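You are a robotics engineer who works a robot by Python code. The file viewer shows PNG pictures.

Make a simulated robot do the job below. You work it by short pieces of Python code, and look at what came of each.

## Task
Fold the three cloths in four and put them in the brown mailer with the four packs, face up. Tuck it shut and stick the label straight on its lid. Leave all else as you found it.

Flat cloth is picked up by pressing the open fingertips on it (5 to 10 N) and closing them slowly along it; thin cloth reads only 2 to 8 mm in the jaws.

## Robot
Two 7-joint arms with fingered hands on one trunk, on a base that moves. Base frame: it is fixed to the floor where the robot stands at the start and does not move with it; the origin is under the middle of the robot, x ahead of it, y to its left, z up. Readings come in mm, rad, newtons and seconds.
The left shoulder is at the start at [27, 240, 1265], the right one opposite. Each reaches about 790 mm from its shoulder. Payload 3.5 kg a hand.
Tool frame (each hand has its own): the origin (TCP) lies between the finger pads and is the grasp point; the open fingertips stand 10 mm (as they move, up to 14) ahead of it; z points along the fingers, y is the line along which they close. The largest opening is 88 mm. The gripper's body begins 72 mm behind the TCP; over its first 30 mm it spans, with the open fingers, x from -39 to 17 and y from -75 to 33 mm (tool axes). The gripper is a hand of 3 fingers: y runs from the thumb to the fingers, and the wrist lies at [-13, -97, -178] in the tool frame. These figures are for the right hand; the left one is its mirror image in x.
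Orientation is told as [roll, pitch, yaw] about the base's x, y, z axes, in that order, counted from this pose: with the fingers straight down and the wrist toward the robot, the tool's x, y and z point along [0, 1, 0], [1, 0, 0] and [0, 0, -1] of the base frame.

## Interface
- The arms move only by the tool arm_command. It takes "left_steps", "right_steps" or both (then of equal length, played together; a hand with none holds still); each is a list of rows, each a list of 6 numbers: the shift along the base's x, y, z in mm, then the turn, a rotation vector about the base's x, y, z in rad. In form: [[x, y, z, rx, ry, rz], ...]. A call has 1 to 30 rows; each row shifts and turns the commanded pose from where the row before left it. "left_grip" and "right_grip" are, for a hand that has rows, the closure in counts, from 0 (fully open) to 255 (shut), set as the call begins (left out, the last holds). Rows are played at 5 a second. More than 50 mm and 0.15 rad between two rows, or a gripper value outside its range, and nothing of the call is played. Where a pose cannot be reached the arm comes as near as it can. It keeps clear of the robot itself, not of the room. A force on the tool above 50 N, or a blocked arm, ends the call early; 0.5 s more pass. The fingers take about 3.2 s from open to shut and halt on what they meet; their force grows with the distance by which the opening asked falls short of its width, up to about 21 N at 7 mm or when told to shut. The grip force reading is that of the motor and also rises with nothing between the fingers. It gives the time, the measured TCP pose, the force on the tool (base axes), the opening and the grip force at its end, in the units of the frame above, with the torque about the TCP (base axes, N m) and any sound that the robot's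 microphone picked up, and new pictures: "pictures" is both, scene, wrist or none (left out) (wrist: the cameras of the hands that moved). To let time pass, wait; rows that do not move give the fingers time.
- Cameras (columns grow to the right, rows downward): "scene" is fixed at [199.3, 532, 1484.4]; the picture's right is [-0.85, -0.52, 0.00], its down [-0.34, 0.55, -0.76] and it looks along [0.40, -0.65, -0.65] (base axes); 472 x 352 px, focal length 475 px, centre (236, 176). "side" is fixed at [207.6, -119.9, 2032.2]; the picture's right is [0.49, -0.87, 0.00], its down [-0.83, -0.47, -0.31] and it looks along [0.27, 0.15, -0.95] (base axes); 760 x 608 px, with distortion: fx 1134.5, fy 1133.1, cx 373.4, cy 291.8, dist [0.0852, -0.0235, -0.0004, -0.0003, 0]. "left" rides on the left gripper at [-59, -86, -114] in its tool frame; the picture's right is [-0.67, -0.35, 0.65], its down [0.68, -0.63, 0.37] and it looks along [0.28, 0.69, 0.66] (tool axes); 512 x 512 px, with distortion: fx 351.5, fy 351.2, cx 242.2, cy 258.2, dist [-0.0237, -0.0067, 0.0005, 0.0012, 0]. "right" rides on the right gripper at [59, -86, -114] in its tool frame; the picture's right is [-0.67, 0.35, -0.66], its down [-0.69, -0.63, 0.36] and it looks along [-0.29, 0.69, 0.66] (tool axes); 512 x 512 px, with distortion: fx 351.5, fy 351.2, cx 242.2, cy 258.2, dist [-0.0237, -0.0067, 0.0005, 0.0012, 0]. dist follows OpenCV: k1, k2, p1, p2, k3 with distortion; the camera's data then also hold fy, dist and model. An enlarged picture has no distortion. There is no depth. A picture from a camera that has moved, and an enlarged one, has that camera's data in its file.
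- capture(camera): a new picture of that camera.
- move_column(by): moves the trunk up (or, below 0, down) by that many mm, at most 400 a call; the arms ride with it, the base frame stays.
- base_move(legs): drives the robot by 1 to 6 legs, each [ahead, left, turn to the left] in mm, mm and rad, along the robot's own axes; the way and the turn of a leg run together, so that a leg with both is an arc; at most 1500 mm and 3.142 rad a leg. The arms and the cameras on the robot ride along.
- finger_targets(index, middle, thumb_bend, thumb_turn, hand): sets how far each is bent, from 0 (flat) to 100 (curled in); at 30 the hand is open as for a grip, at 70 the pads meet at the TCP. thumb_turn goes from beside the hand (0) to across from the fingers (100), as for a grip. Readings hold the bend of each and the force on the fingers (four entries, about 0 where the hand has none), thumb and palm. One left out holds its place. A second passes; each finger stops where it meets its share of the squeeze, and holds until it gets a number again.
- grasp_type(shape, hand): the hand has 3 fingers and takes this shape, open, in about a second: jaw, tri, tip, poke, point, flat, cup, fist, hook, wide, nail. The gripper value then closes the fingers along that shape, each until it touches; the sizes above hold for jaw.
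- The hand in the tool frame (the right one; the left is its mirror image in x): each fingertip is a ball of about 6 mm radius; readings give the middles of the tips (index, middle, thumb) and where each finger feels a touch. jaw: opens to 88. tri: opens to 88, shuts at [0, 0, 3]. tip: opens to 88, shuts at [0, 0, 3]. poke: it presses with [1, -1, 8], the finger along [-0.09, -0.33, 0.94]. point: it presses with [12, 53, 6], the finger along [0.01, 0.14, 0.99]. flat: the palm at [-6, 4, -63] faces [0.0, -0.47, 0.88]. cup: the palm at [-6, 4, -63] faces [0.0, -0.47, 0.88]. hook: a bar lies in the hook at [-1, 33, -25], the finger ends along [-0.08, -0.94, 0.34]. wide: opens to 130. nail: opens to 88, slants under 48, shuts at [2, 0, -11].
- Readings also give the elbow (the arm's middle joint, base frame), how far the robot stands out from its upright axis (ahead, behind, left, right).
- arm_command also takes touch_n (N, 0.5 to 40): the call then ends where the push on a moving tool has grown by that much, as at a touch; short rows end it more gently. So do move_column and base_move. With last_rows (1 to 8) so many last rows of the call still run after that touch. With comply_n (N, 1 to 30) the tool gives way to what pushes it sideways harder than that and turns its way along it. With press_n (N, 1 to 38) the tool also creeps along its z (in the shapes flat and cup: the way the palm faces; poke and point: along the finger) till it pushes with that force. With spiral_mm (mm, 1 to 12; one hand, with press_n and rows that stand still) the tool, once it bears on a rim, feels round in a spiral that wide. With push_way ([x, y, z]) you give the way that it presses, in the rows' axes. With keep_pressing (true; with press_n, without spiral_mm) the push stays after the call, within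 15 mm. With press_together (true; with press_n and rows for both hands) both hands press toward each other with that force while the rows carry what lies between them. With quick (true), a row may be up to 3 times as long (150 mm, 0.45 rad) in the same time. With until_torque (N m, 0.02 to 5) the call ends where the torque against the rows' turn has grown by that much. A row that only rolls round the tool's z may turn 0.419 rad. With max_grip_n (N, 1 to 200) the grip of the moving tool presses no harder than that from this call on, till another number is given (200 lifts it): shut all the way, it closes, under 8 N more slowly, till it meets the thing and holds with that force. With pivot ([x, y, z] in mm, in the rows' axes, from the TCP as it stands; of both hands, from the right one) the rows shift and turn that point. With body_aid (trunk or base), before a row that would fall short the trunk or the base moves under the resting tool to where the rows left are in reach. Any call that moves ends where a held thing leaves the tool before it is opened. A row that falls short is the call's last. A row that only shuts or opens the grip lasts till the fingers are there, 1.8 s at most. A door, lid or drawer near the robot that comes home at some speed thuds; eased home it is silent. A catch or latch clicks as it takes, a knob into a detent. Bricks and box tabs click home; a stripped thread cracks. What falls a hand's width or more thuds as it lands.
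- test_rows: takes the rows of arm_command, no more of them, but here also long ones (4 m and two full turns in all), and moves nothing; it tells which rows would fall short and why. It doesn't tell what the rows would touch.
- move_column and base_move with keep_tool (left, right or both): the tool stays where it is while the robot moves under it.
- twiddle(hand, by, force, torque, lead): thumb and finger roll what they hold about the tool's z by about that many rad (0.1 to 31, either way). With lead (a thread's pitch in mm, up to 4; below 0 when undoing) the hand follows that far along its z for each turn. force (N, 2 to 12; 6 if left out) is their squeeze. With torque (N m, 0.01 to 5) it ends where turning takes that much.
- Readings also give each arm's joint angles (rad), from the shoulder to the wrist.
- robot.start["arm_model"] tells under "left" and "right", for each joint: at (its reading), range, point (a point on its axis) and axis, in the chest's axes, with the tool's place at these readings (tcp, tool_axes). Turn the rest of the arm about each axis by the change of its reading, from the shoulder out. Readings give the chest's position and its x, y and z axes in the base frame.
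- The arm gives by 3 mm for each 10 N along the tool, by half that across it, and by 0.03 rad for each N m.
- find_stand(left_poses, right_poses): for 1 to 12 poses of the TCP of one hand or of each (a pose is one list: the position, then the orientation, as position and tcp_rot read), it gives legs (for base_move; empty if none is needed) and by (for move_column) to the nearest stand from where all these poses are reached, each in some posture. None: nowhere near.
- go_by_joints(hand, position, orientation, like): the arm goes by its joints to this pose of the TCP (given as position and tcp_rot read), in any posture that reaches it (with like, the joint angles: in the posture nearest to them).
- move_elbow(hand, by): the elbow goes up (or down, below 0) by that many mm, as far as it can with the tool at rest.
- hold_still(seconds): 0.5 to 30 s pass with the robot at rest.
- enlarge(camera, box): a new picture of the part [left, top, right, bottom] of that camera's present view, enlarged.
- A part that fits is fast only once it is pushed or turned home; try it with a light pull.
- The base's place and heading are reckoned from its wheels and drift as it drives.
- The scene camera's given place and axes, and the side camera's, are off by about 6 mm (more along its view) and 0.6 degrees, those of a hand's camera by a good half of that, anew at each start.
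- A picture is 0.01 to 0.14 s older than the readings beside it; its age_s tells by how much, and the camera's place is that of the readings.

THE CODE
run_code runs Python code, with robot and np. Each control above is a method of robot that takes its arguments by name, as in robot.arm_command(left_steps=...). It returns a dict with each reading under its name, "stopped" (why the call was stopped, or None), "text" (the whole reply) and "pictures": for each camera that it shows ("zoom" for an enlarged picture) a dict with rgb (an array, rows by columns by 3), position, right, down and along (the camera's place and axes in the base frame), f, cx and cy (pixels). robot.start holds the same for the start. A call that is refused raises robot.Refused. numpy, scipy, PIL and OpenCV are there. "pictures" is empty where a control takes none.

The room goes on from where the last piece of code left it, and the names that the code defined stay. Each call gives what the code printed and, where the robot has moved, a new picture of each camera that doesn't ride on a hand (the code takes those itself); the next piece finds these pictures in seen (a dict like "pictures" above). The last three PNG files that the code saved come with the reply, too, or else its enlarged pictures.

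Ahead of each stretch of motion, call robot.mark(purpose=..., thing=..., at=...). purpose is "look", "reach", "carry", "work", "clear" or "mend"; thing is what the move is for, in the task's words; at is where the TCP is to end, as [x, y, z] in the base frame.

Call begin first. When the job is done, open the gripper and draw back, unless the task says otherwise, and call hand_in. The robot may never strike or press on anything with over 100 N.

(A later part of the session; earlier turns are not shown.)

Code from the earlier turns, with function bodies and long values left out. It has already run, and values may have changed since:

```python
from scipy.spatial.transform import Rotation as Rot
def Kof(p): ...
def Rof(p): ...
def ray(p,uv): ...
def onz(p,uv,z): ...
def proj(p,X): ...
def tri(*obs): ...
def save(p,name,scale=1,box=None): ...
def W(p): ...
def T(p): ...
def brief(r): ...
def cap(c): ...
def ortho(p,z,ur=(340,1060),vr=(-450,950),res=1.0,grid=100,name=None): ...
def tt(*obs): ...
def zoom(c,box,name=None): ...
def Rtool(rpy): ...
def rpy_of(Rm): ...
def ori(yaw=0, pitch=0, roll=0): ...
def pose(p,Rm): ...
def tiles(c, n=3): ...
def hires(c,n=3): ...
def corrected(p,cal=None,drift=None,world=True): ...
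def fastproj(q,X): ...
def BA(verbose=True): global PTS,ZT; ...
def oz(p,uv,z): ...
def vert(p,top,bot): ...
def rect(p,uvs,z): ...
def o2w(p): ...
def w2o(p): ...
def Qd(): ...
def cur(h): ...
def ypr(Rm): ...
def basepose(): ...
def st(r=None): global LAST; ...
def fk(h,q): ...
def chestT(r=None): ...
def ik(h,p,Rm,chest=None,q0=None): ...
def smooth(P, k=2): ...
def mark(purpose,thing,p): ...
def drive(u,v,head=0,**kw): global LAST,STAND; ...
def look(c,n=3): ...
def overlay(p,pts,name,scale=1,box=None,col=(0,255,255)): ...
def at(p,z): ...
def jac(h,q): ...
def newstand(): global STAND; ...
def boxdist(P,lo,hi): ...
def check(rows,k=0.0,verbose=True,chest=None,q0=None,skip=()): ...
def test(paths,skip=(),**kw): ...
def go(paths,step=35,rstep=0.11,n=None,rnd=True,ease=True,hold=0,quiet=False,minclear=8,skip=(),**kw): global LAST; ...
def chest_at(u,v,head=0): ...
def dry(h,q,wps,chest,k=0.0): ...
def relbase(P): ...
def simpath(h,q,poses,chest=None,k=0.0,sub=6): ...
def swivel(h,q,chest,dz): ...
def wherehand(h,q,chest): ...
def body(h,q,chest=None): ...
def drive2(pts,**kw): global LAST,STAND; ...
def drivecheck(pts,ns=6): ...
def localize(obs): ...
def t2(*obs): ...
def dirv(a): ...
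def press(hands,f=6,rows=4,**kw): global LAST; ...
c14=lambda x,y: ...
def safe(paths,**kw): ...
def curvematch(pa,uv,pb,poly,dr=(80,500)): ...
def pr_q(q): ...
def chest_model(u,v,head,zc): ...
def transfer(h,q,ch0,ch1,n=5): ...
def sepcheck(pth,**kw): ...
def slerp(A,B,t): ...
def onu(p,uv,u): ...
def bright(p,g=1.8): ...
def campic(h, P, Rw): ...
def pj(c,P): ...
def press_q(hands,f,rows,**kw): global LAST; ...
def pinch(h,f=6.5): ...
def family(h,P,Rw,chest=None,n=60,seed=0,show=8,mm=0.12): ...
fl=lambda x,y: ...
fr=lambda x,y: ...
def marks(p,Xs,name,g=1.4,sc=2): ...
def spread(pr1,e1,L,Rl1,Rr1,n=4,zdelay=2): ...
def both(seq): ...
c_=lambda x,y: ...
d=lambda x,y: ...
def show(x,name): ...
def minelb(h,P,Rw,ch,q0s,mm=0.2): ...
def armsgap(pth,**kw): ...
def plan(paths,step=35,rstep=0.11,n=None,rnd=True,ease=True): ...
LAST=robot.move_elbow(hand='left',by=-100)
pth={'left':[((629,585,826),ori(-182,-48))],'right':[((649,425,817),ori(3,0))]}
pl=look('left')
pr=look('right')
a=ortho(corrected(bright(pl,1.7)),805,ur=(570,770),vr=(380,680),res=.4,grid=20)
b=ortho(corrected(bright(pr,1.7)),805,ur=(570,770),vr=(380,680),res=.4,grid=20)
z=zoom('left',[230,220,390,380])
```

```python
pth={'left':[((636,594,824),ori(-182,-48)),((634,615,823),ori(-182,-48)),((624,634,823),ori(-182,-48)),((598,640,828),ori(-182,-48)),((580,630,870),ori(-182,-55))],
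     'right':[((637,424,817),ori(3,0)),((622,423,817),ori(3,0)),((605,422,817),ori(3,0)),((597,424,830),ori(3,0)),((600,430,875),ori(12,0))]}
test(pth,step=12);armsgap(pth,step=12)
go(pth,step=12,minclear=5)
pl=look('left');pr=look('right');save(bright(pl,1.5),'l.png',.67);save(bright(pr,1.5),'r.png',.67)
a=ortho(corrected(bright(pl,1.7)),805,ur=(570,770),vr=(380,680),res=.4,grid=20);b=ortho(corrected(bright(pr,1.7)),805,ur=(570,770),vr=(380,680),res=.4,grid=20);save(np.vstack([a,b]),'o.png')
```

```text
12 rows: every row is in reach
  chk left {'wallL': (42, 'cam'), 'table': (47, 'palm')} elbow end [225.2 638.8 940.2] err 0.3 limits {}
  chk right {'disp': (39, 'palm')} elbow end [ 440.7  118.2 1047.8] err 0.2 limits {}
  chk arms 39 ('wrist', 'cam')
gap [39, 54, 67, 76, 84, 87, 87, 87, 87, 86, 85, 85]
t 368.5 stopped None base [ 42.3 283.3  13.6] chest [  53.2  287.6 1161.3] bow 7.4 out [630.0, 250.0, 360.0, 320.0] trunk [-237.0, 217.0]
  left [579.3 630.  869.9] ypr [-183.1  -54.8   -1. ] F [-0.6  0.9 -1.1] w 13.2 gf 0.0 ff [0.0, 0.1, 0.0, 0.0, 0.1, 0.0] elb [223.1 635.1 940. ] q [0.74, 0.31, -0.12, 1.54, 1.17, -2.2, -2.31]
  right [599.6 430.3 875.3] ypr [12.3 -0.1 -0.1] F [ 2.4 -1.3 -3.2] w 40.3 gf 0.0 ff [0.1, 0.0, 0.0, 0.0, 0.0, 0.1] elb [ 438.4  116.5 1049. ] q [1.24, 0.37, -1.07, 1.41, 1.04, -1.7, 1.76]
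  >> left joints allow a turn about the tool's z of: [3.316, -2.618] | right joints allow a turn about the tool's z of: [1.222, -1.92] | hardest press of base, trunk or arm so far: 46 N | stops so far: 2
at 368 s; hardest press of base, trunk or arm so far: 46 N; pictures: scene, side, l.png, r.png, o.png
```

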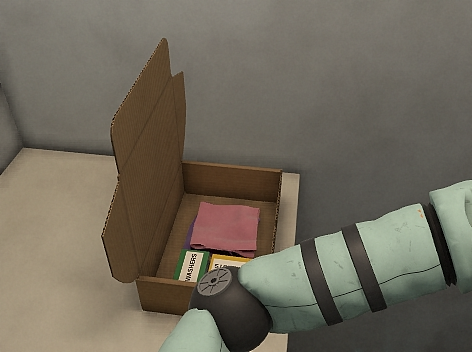

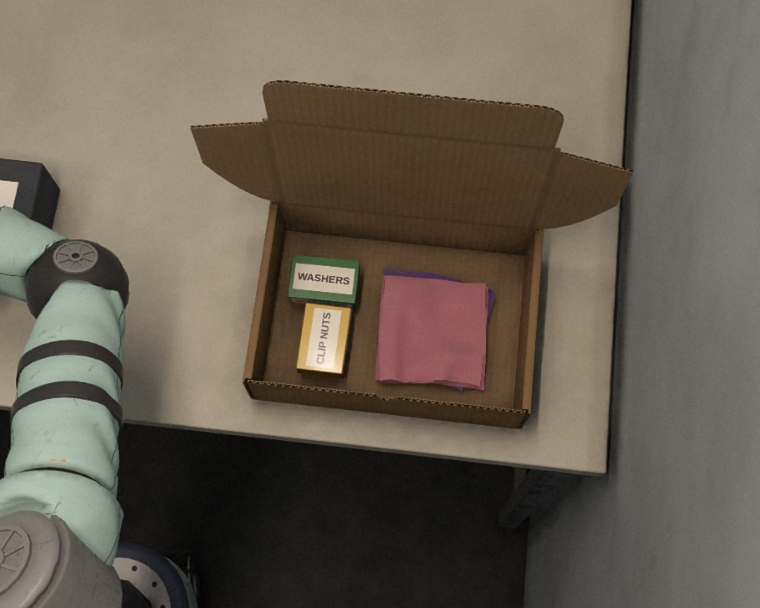

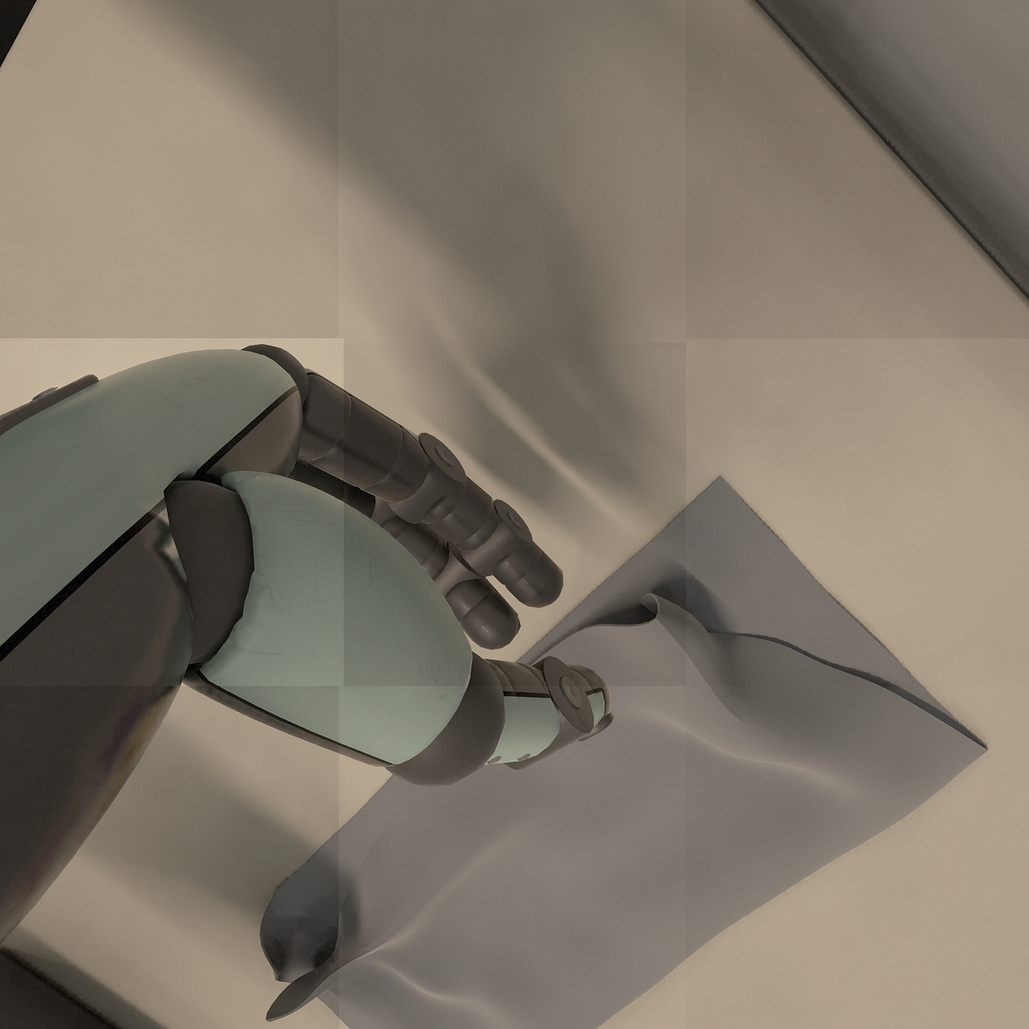

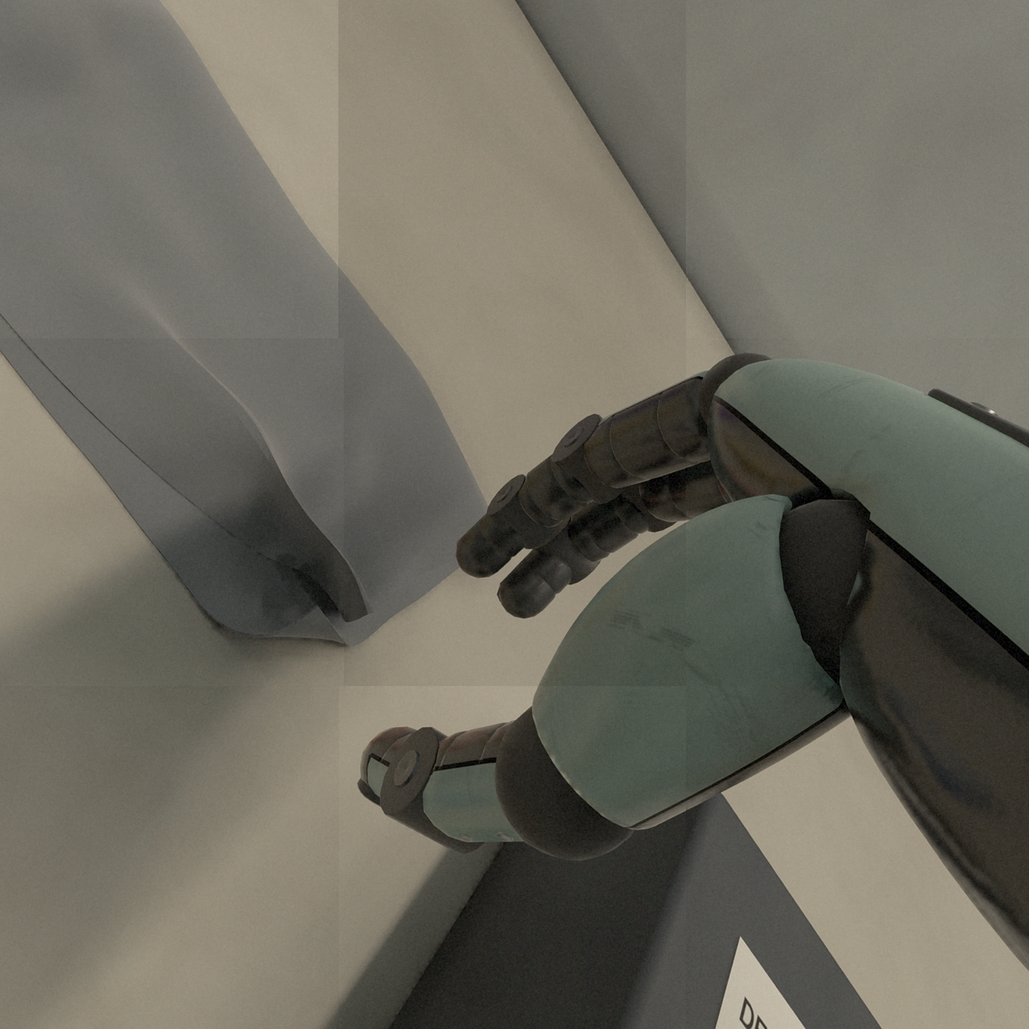

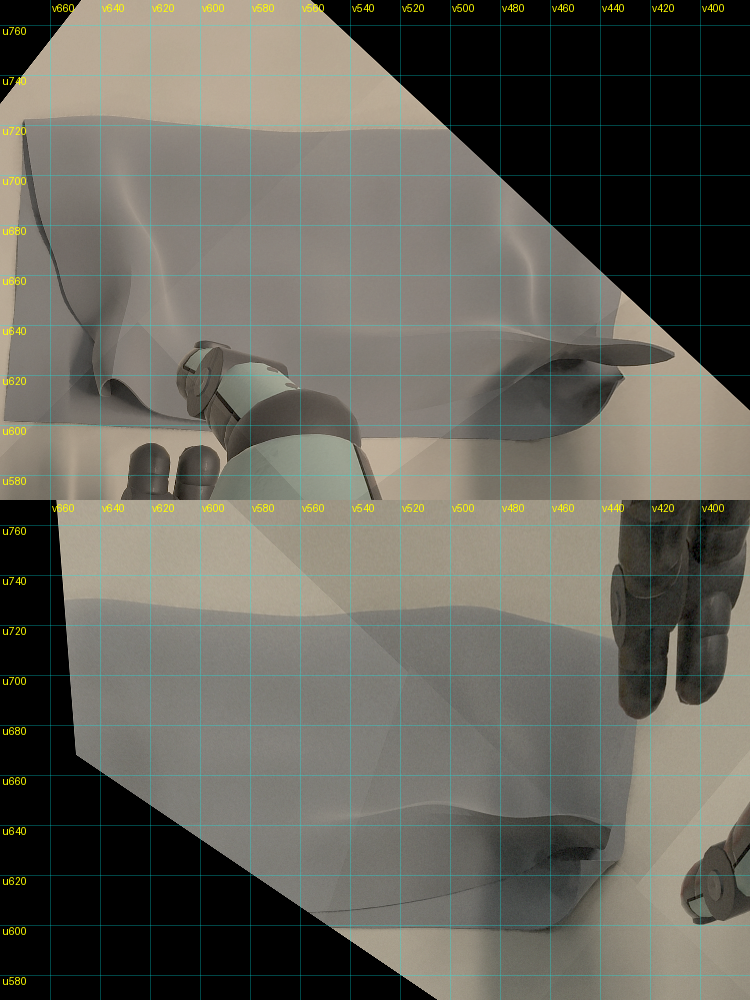

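```python
for stand in [(42.3,283.3,13.6),(100,295,14),(130,310,14),(150,320,10)]:
    print(stand);ch=chest_at(*stand);drivecheck([stand])
    wherehand('left',LAST['left_joint angles'],ch);wherehand('right',LAST['right_joint angles'],ch)
    q=dry('right',LAST['right_joint angles'],[((645,500,900),ori(55,0)),((657,550,860),ori(85,0)),((657,552,811),ori(87,0))],ch);print(np.round(q,2))
```

```text
(42.3, 283.3, 13.6)
drive {'wallL': (52, 'left', 'cam'), 'table': (26, 'left', 'fing'), 'disp': (39, 'right', 'tcp')}
    left tcp [577.9 628.9 872.1] ypr [-183.2  -54.8   -1. ] elbow [224.7 636.  939.6]
    right tcp [597.8 429.3 876.9] ypr [12.3 -0.  -0.1] elbow [ 440.1  117.  1048.3]
  right {} elbows [[439.0, 175.0, 1089.0], [416.0, 231.0, 1103.0], [413.0, 228.0, 1090.0]] err 64.0 lim {}
[ 1.5  0.1 -1.5  0.4  2.4 -0.9 -0.7]
(100, 295, 14)
drive {'wallL': (37, 'left', 'cam'), 'table': (26, 'left', 'fing'), 'disp': (42, 'right', 'tcp')}
    left tcp [633.2 644.3 872.1] ypr [-182.8  -54.8   -1. ] elbow [279.9 648.9 939.6]
    right tcp [654.5 444.8 876.9] ypr [12.7 -0.  -0.1] elbow [ 498.9  131.4 1048.3]
  right {} elbows [[507.0, 142.0, 1073.0], [468.0, 245.0, 1084.0], [455.0, 256.0, 1071.0]] err 12.7 lim {4: np.float64(0.04)}
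[ 1.4 -0.1 -0.9  0.3  1.8 -1.  -0.6]
(130, 310, 14)
drive {'wallL': (22, 'left', 'cam'), 'table': (26, 'left', 'fing'), 'disp': (45, 'right', 'tcp')}
    left tcp [663.2 659.3 872.1] ypr [-182.8  -54.8   -1. ] elbow [309.9 663.9 939.6]
    right tcp [684.5 459.8 876.9] ypr [12.7 -0.  -0.1] elbow [ 528.9  146.4 1048.3]
  right {'wingL': (58, 'upper')} elbows [[538.0, 133.0, 1066.0], [518.0, 204.0, 1060.0], [500.0, 225.0, 1043.0]] err 0.3 lim {}
[ 1.3  0.1 -1.   0.7  1.7 -1.  -0.4]
(150, 320, 10)
drive {'wallL': (47, 'left', 'cam'), 'table': (26, 'left', 'fing'), 'disp': (40, 'right', 'tcp'), 'wingL': (56, 'right', 'upper')}
    left tcp [706.3 631.3 872.1] ypr [-186.8  -54.8   -1. ] elbow [354.2 660.5 939.6]
    right tcp [713.6 430.8 876.9] ypr [ 8.7 -0.  -0.1] elbow [ 536.5  129.  1048.3]
  right {'wingL': (50, 'upper')} elbows [[542.0, 132.0, 1063.0], [524.0, 201.0, 1058.0], [507.0, 220.0, 1040.0]] err 0.3 lim {}
[ 1.3  0.1 -1.   0.8  1.6 -1.  -0.3]
at 368 s; hardest press of base, trunk or arm so far: 46 N; pictures: none, as the robot has not moved
```

```python
def predq(pth,**kw):
    rows=plan(pth,**kw);out={}
    for h in ['left','right']:
        p,Rm=cur(h);poses=[]
        for row in rows.get(h+'_steps',[[0]*6]):
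            p=p+T(Qd()@np.array(row[:3]));Rm=Rot.from_rotvec(Qd()@np.array(row[3:])).as_matrix()@Rm;poses.append((p,Rm))
        out[h]=simpath(h,LAST[h+'_joint angles'],poses,sub=1)[-1][0]
    return out
for lp_,lo in [((470,590,900),ori(-180,-60)),((450,590,890),ori(-170,-50))]:
    pth={'left':[(lp_,lo)],'right':[((570,480,905),ori(50,0))]}
    test(pth);armsgap(pth);Q_=predq(pth)
    ch=chest_at(135,300,13)
    for h in Q_: wherehand(h,Q_[h],ch)
    q=dry('right',Q_['right'],[((657,545,860),ori(80,0)),((657,552,811),ori(87,0))],ch)
    print(min(np.linalg.norm(a[0]-b[0])-a[1]-b[1] for a in body('left',Q_['left'],ch) for b in body('right',q,ch)))
```

```text
7 rows: every row is in reach
  chk left {'wallL': (54, 'cam')} elbow end [147.5 619.6 889.2] err 0.1 limits {}
  chk right {} elbow end [ 448.1  119.  1068.9] err 0.1 limits {}
gap [82, 79, 77, 77, 79, 83, 86]
    left tcp [566. 602. 900.] ypr [-180.7  -60.    -0. ] elbow [243.9 635.1 889.2]
    right tcp [664.7 490.8 905.2] ypr [49.4  0.1  0. ] elbow [ 538.9  131.2 1068.9]
  right {} elbows [[517.0, 195.0, 1059.0], [494.0, 231.0, 1048.0]] err 0.1 lim {}
122.07213797855385
7 rows: every row is in reach
  chk left {'wallL': (33, 'upper')} elbow end [165.6 682.7 927.3] err 0.3 limits {6: np.float64(0.12)}
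  chk right {} elbow end [ 448.1  119.  1068.9] err 0.1 limits {}
gap [81, 76, 72, 70, 70, 72, 74]
    left tcp [546.  602.2 890. ] ypr [-170.6  -50.    -0. ] elbow [262.6 698.  927.3]
    right tcp [664.7 490.8 905.2] ypr [49.4  0.1  0. ] elbow [ 538.9  131.2 1068.9]
  right {} elbows [[517.0, 195.0, 1059.0], [494.0, 231.0, 1048.0]] err 0.1 lim {}
115.66208578171742
at 368 s; hardest press of base, trunk or arm so far: 46 N; pictures: scene, side
```

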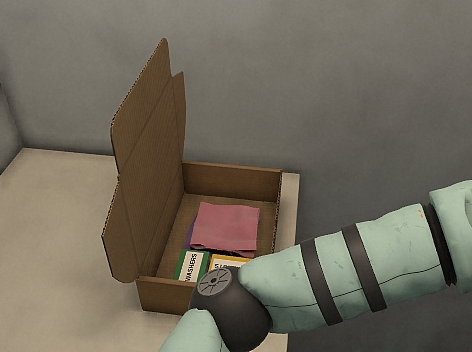

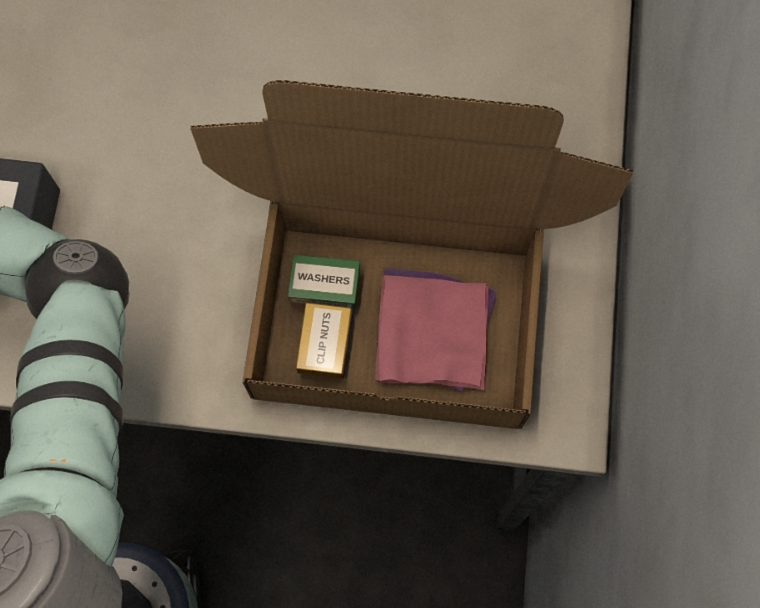

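```python
pth={'left':[((505,590,950),ori(-182,-80))],'right':[((570,480,905),ori(50,0))]}
test(pth);armsgap(pth);Q_=predq(pth)
ch=chest_at(135,300,13)
for h in Q_: wherehand(h,Q_[h],ch)
mark('reach','grey cloth: middle of the strip',(657,552,811))
go(pth,minclear=25,right_grip=135,left_grip=200)
drivecheck([(135,300,13)])
```

```text
7 rows: every row is in reach
  chk left {'wallL': (54, 'cam')} elbow end [134.3 633.6 889.3] err 0.3 limits {}
  chk right {} elbow end [ 448.1  119.  1068.9] err 0.1 limits {}
gap [82, 80, 79, 80, 83, 88, 91]
    left tcp [600.8 601.6 950.2] ypr [-182.6  -80.     0.1] elbow [230.8 649.2 889.3]
    right tcp [664.7 490.8 905.2] ypr [49.4  0.1  0. ] elbow [ 538.9  131.2 1068.9]
t 370.4 stopped None base [ 42.4 283.3  13.6] chest [  53.2  287.7 1160.4] bow 7.4 out [620.0, 250.0, 380.0, 320.0] trunk [-237.0, 217.0]
  left [505.4 589.8 950.8] ypr [-180.1  -80.3    1.8] F [-0.7  1.5 -0.7] w 15.2 gf 0.0 ff [0.0, 0.1, 0.0, 0.0, 0.0, 0.0] elb [134.2 631.  888. ] q [0.42, 0.3, -0.12, 2.2, 0.99, -2.02, -2.29]
  right [570.4 480.3 905. ] ypr [50.  -0.   0.4] F [ 1.4 -0.3 -1.7] w 41.2 gf 0.1 ff [0.0, 0.1, 0.0, 0.1, 0.0, 0.1] elb [ 445.4  117.8 1067. ] q [1.3, 0.39, -1.04, 1.41, 1.21, -1.32, 0.98]
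  >> left joints allow a turn about the tool's z of: [3.491, -2.094] | right joints allow a turn about the tool's z of: [1.745, -1.222] | hardest press of base, trunk or arm so far: 46 N | stops so far: 2
drive {'wingL': (56, 'right', 'upper')}
at 370 s; hardest press of base, trunk or arm so far: 46 N; pictures: scene, side
```

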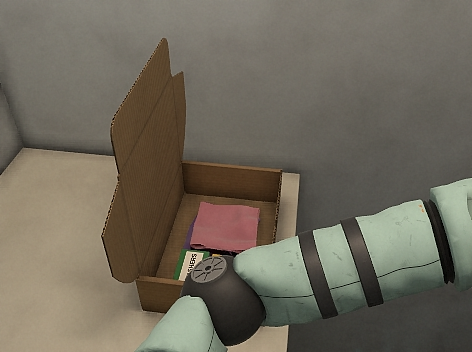

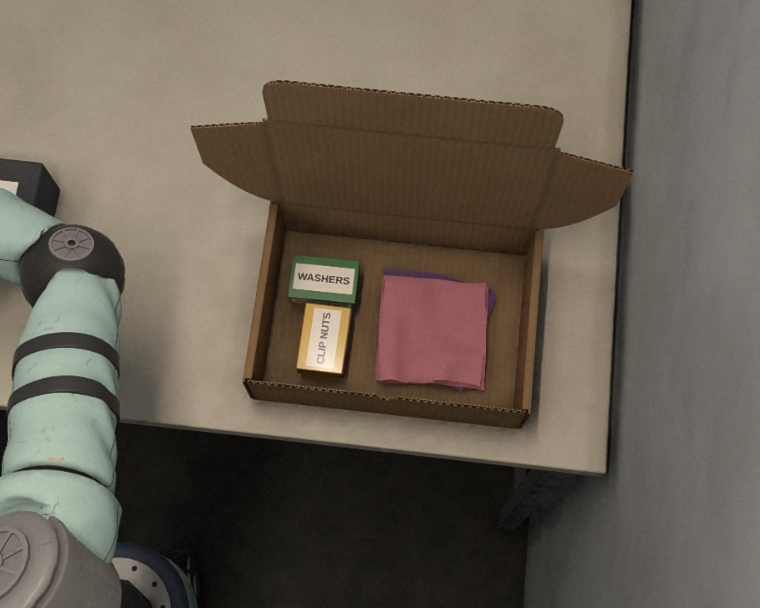

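```python
drive2([(135,300,13)])
pl=look('left');pr=look('right');save(bright(pl,1.5),'l.png',.67);save(bright(pr,1.5),'r.png',.67)
a=ortho(corrected(bright(pl,1.7)),805,ur=(570,770),vr=(400,700),res=.4,grid=20);b=ortho(corrected(bright(pr,1.7)),805,ur=(570,770),vr=(400,700),res=.4,grid=20);save(np.vstack([a,b]),'o.png')
```

```text
t 372.2 stopped None base [132.7 299.2  13.3] chest [ 146.6  304.8 1160.4] bow 7.4 out [620.0, 250.0, 380.0, 320.0] trunk [-237.0, 218.0]
  left [601.4 602.4 950.9] ypr [-180.8  -80.2    1.7] F [ 0.1  2.2 -0.3] w 15.2 gf 0.0 ff [0.1, 0.1, 0.1, 0.0, 0.0, 0.0] elb [230.5 647.2 888. ] q [0.42, 0.3, -0.12, 2.2, 0.99, -2.02, -2.29]
  right [665.4 492.  905.2] ypr [49.4 -0.   0.4] F [ 1.5 -0.4  1.1] w 41.6 gf 0.0 ff [0.1, 0.0, 0.1, 0.0, 0.0, 0.0] elb [ 537.   130.6 1067. ] q [1.3, 0.39, -1.04, 1.41, 1.21, -1.33, 0.99]
  >> hardest press of base, trunk or arm so far: 46 N | stops so far: 2
at 372 s; hardest press of base, trunk or arm so far: 46 N; pictures: scene, side, l.png, r.png, o.png
```

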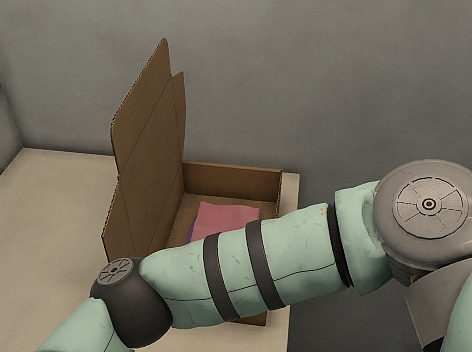

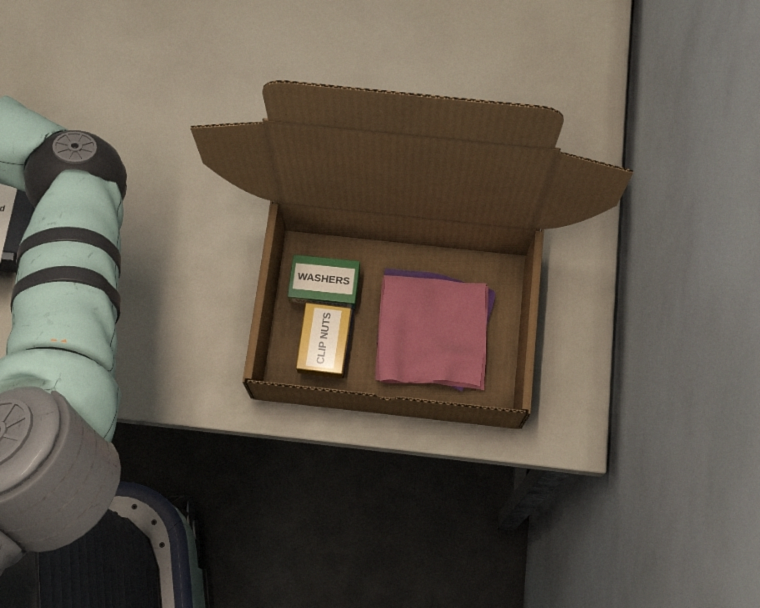

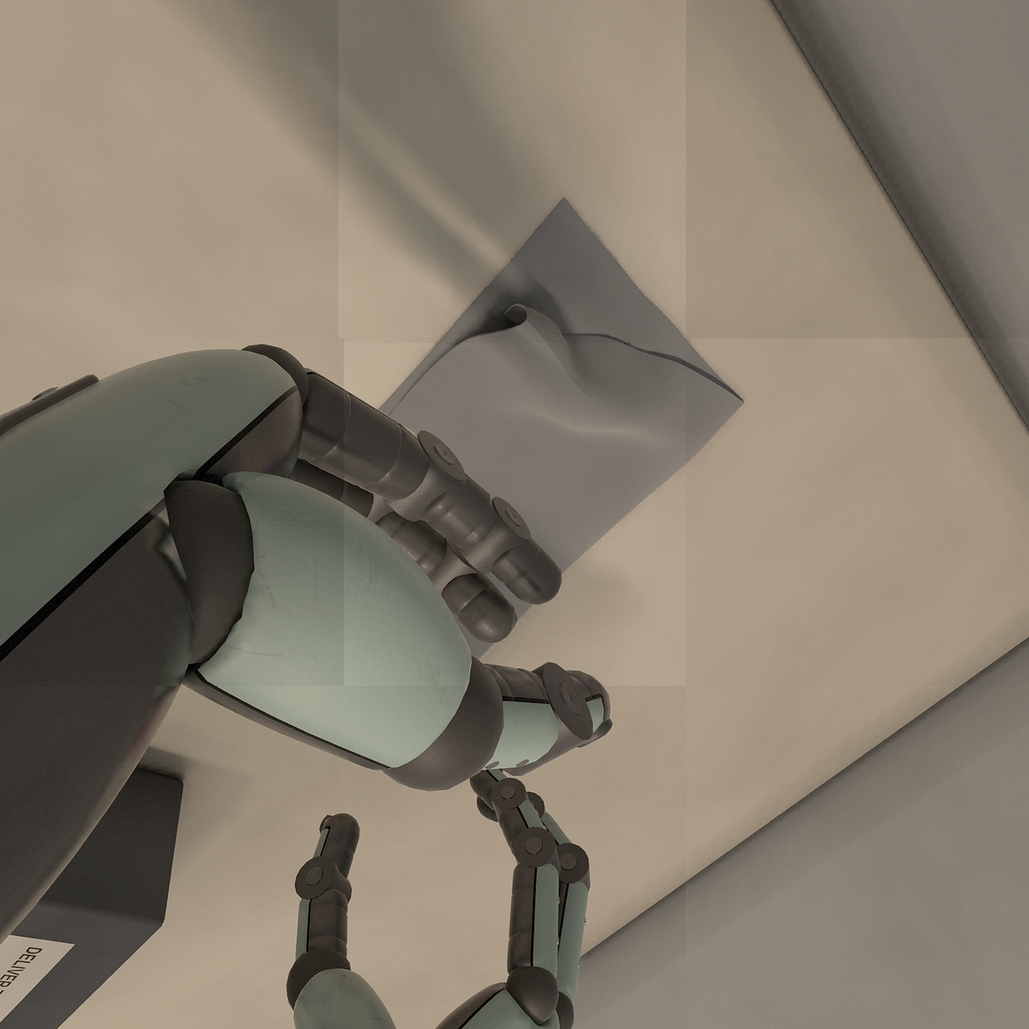

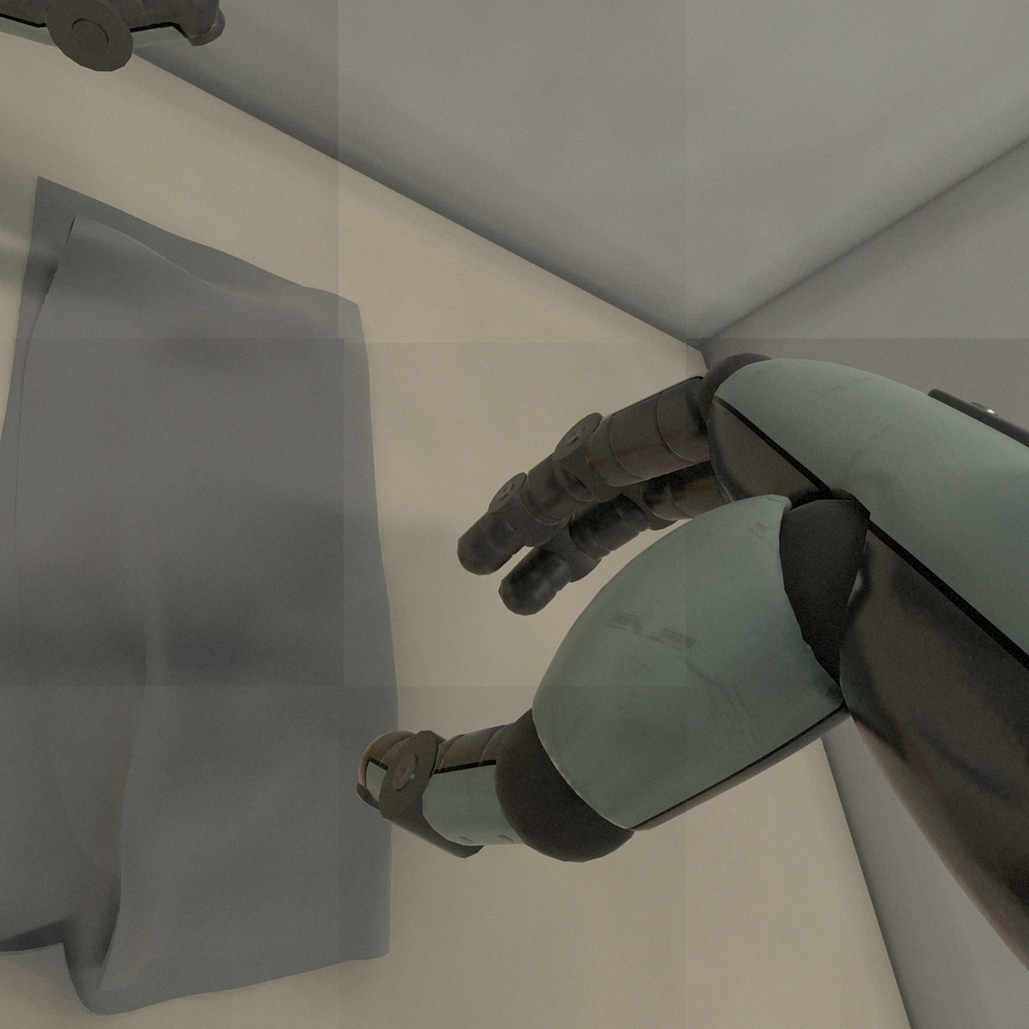

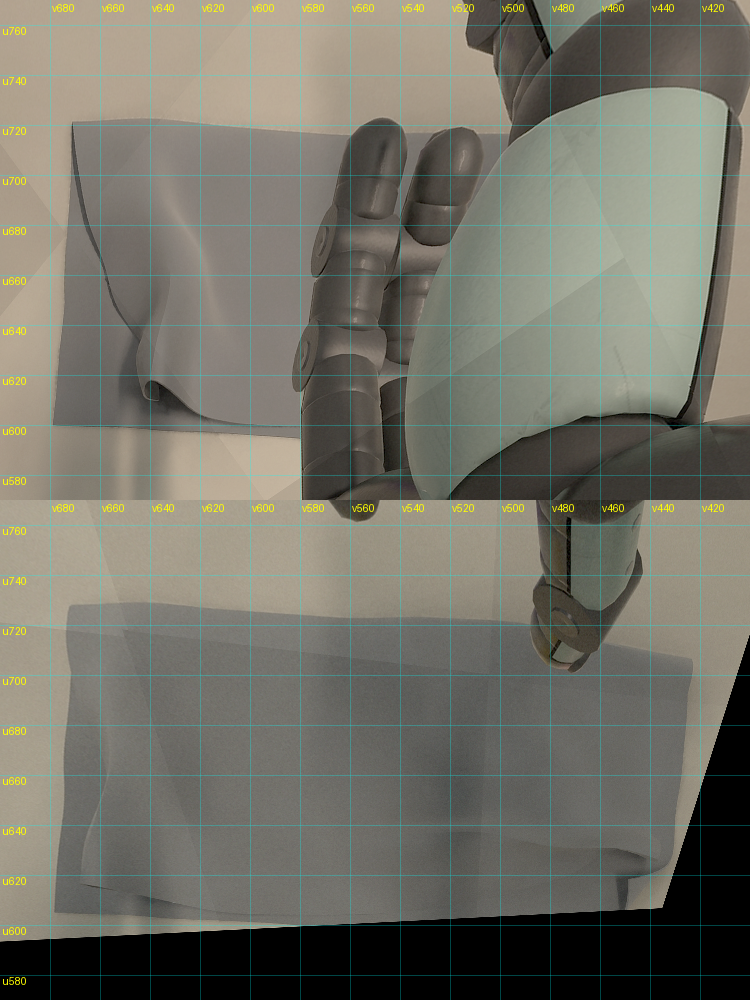

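```python
pth={'right':[((662,535,865),ori(78,0)),((659,551,835),ori(87,0)),((659,551,817),ori(87,0))]}
test(pth);armsgap(pth)
go(pth,step=25,minclear=20,quiet=True)
pinch('right')
pl=look('left');pr=look('right');save(bright(pl,1.5),'l.png',.67);save(bright(pr,1.5),'r.png',.67)
```

```text
8 rows: every row is in reach
  chk right {} elbow end [ 498.  227. 1048.] err 0.2 limits {}
gap [94, 98, 103, 109, 114, 114, 113, 118]
z [659.6 551.2 810.1] F [0.9, -0.1, 7.7] 0
t 380.1 stopped None base [132.5 299.2  13.3] chest [ 145.1  304.8 1160.4] bow 7.4 out [610.0, 250.0, 380.0, 310.0] trunk [-237.0, 218.0]
  left [600.9 602.6 950.7] ypr [-180.7  -80.2    1.8] F [-0.7  1.7 -0.5] w 15.2 gf 0.1 ff [0.1, 0.0, 0.0, 0.0, 0.0, 0.0] elb [230.5 647.2 888. ] q [0.42, 0.3, -0.12, 2.2, 0.99, -2.02, -2.29]
  right [659.5 551.5 810.6] ypr [87.  -0.  -0.1] F [2.5 0.1 5.5] w 0.0 gf 21.2 ff [0.0, 0.0, 0.1, 0.0, 0.0, 0.0] elb [ 493.4  228.9 1046. ] q [1.3, 0.02, -0.92, 0.62, 1.62, -1.04, -0.4]
  >> right joints allow a turn about the tool's z of: [1.571, 0.0] | hardest press of base, trunk or arm so far: 46 N | stops so far: 2
at 380 s; hardest press of base, trunk or arm so far: 46 N; pictures: scene, side, l.png, r.png
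```

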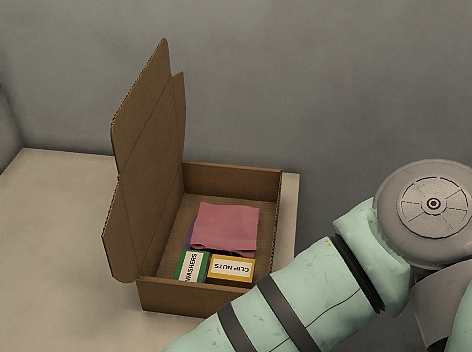

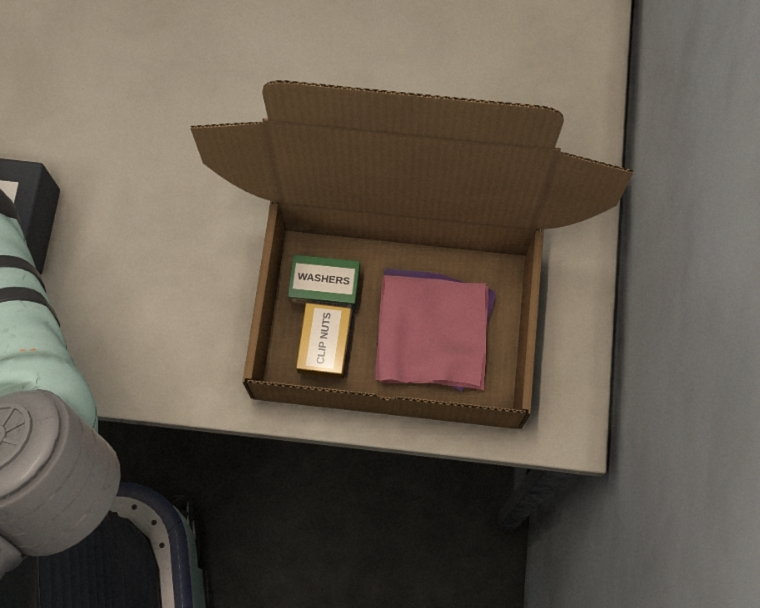

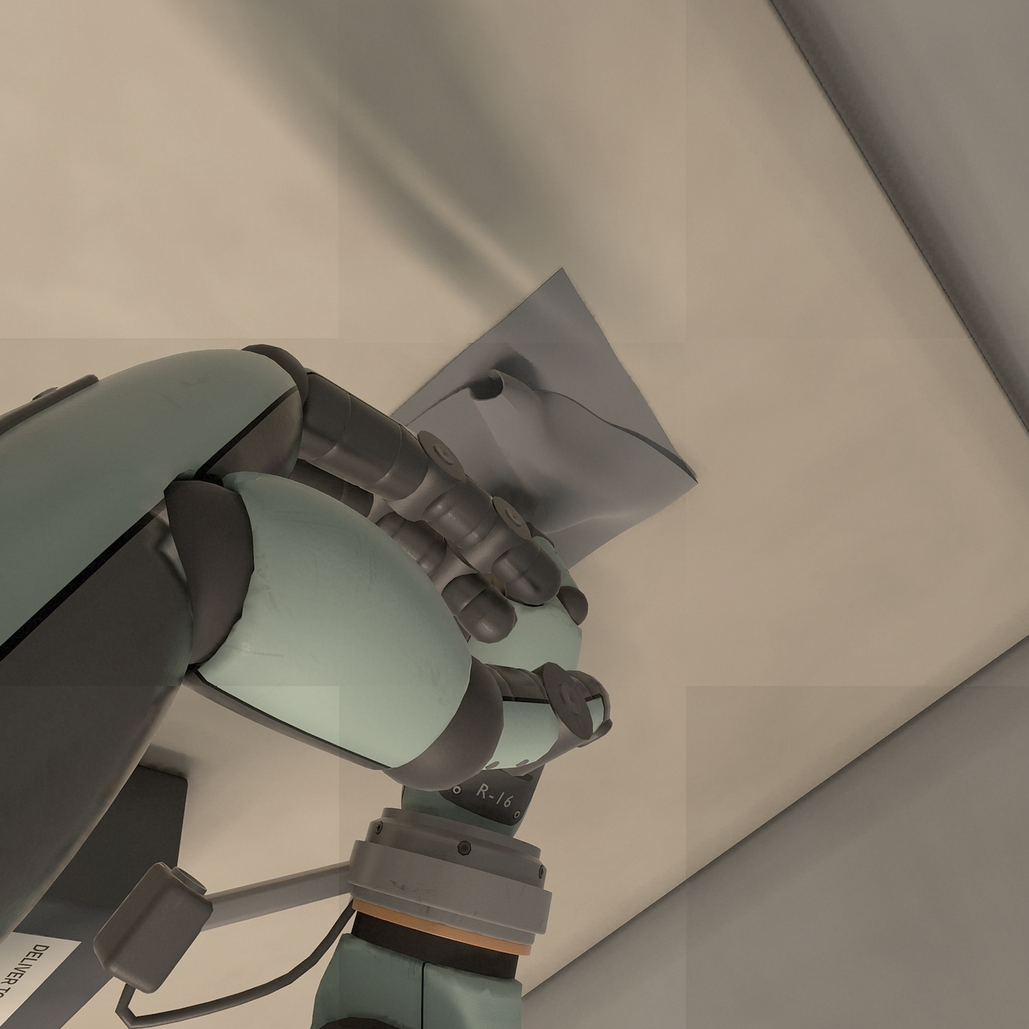

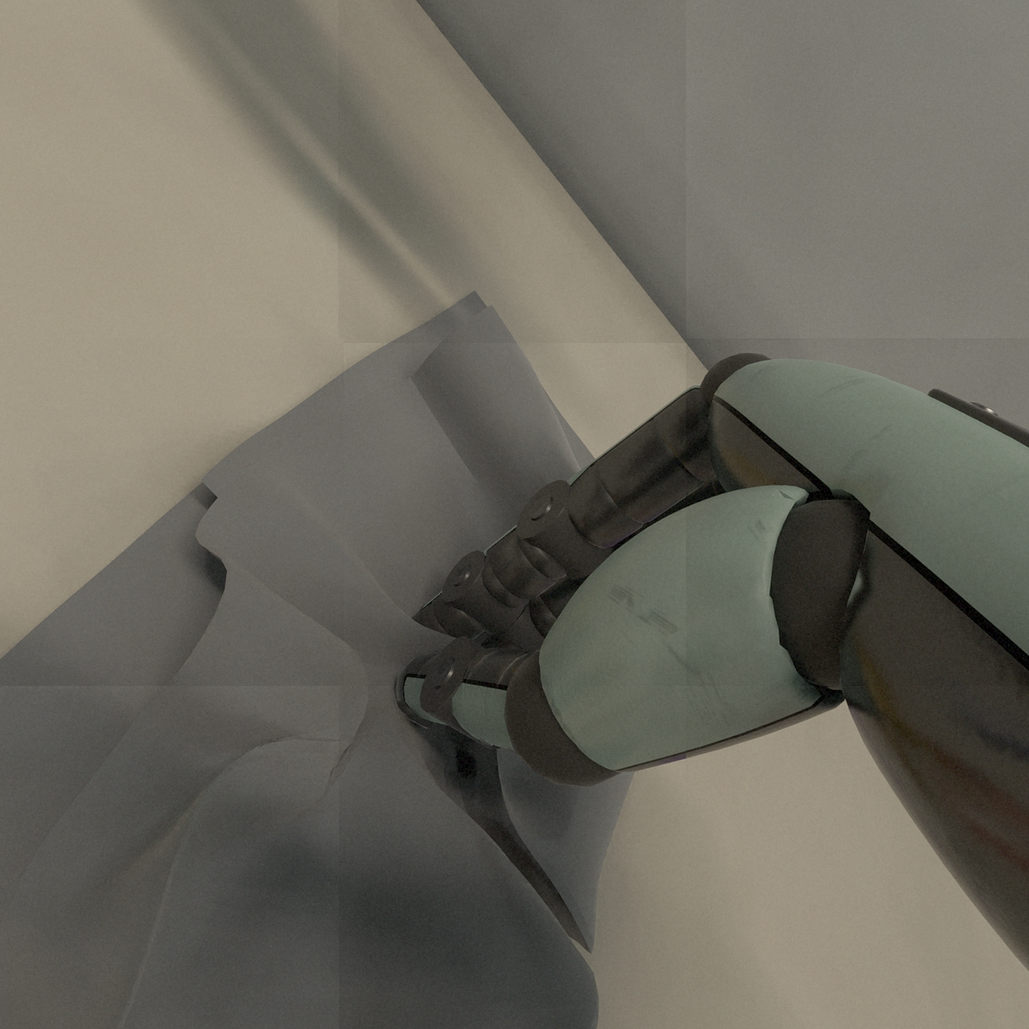

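```python
mark('work','grey cloth: second fold',(662,540,950))
pth={'right':[((661,550,870),ori(87,0)),((665,530,950),ori(84,0))]}
go(pth,step=22,minclear=20,hold=2)
pl=look('left');pr=look('right');save(bright(pl,1.5),'l.png',.67);save(bright(pr,1.5),'r.png',.67)
```

```text
t 382.4 stopped None base [132.5 299.2  13.3] chest [ 146.1  305.  1160.4] bow 7.4 out [600.0, 250.0, 380.0, 300.0] trunk [-237.0, 218.0]
  left [601.3 602.7 950.7] ypr [-180.7  -80.2    1.8] F [-0.6  1.6 -0.6] w 15.2 gf 0.1 ff [0.1, 0.0, 0.0, 0.0, 0.0, 0.1] elb [230.5 647.2 888. ] q [0.42, 0.3, -0.12, 2.2, 0.99, -2.02, -2.29]
  right [664.8 529.2 947.1] ypr [84.3 -0.1 -0. ] F [ 0.4  0.4 -2.1] w 0.0 gf 21.2 ff [0.1, 0.0, 0.0, 0.0, 0.0, 0.0] elb [ 534.9  176.2 1092. ] q [1.4, 0.26, -0.9, 1.07, 1.68, -1.32, 0.06]
  >> right joints allow a turn about the tool's z of: [1.92, -0.524] | hardest press of base, trunk or arm so far: 46 N | stops so far: 2
at 383 s; hardest press of base, trunk or arm so far: 46 N; pictures: scene, side, l.png, r.png
```

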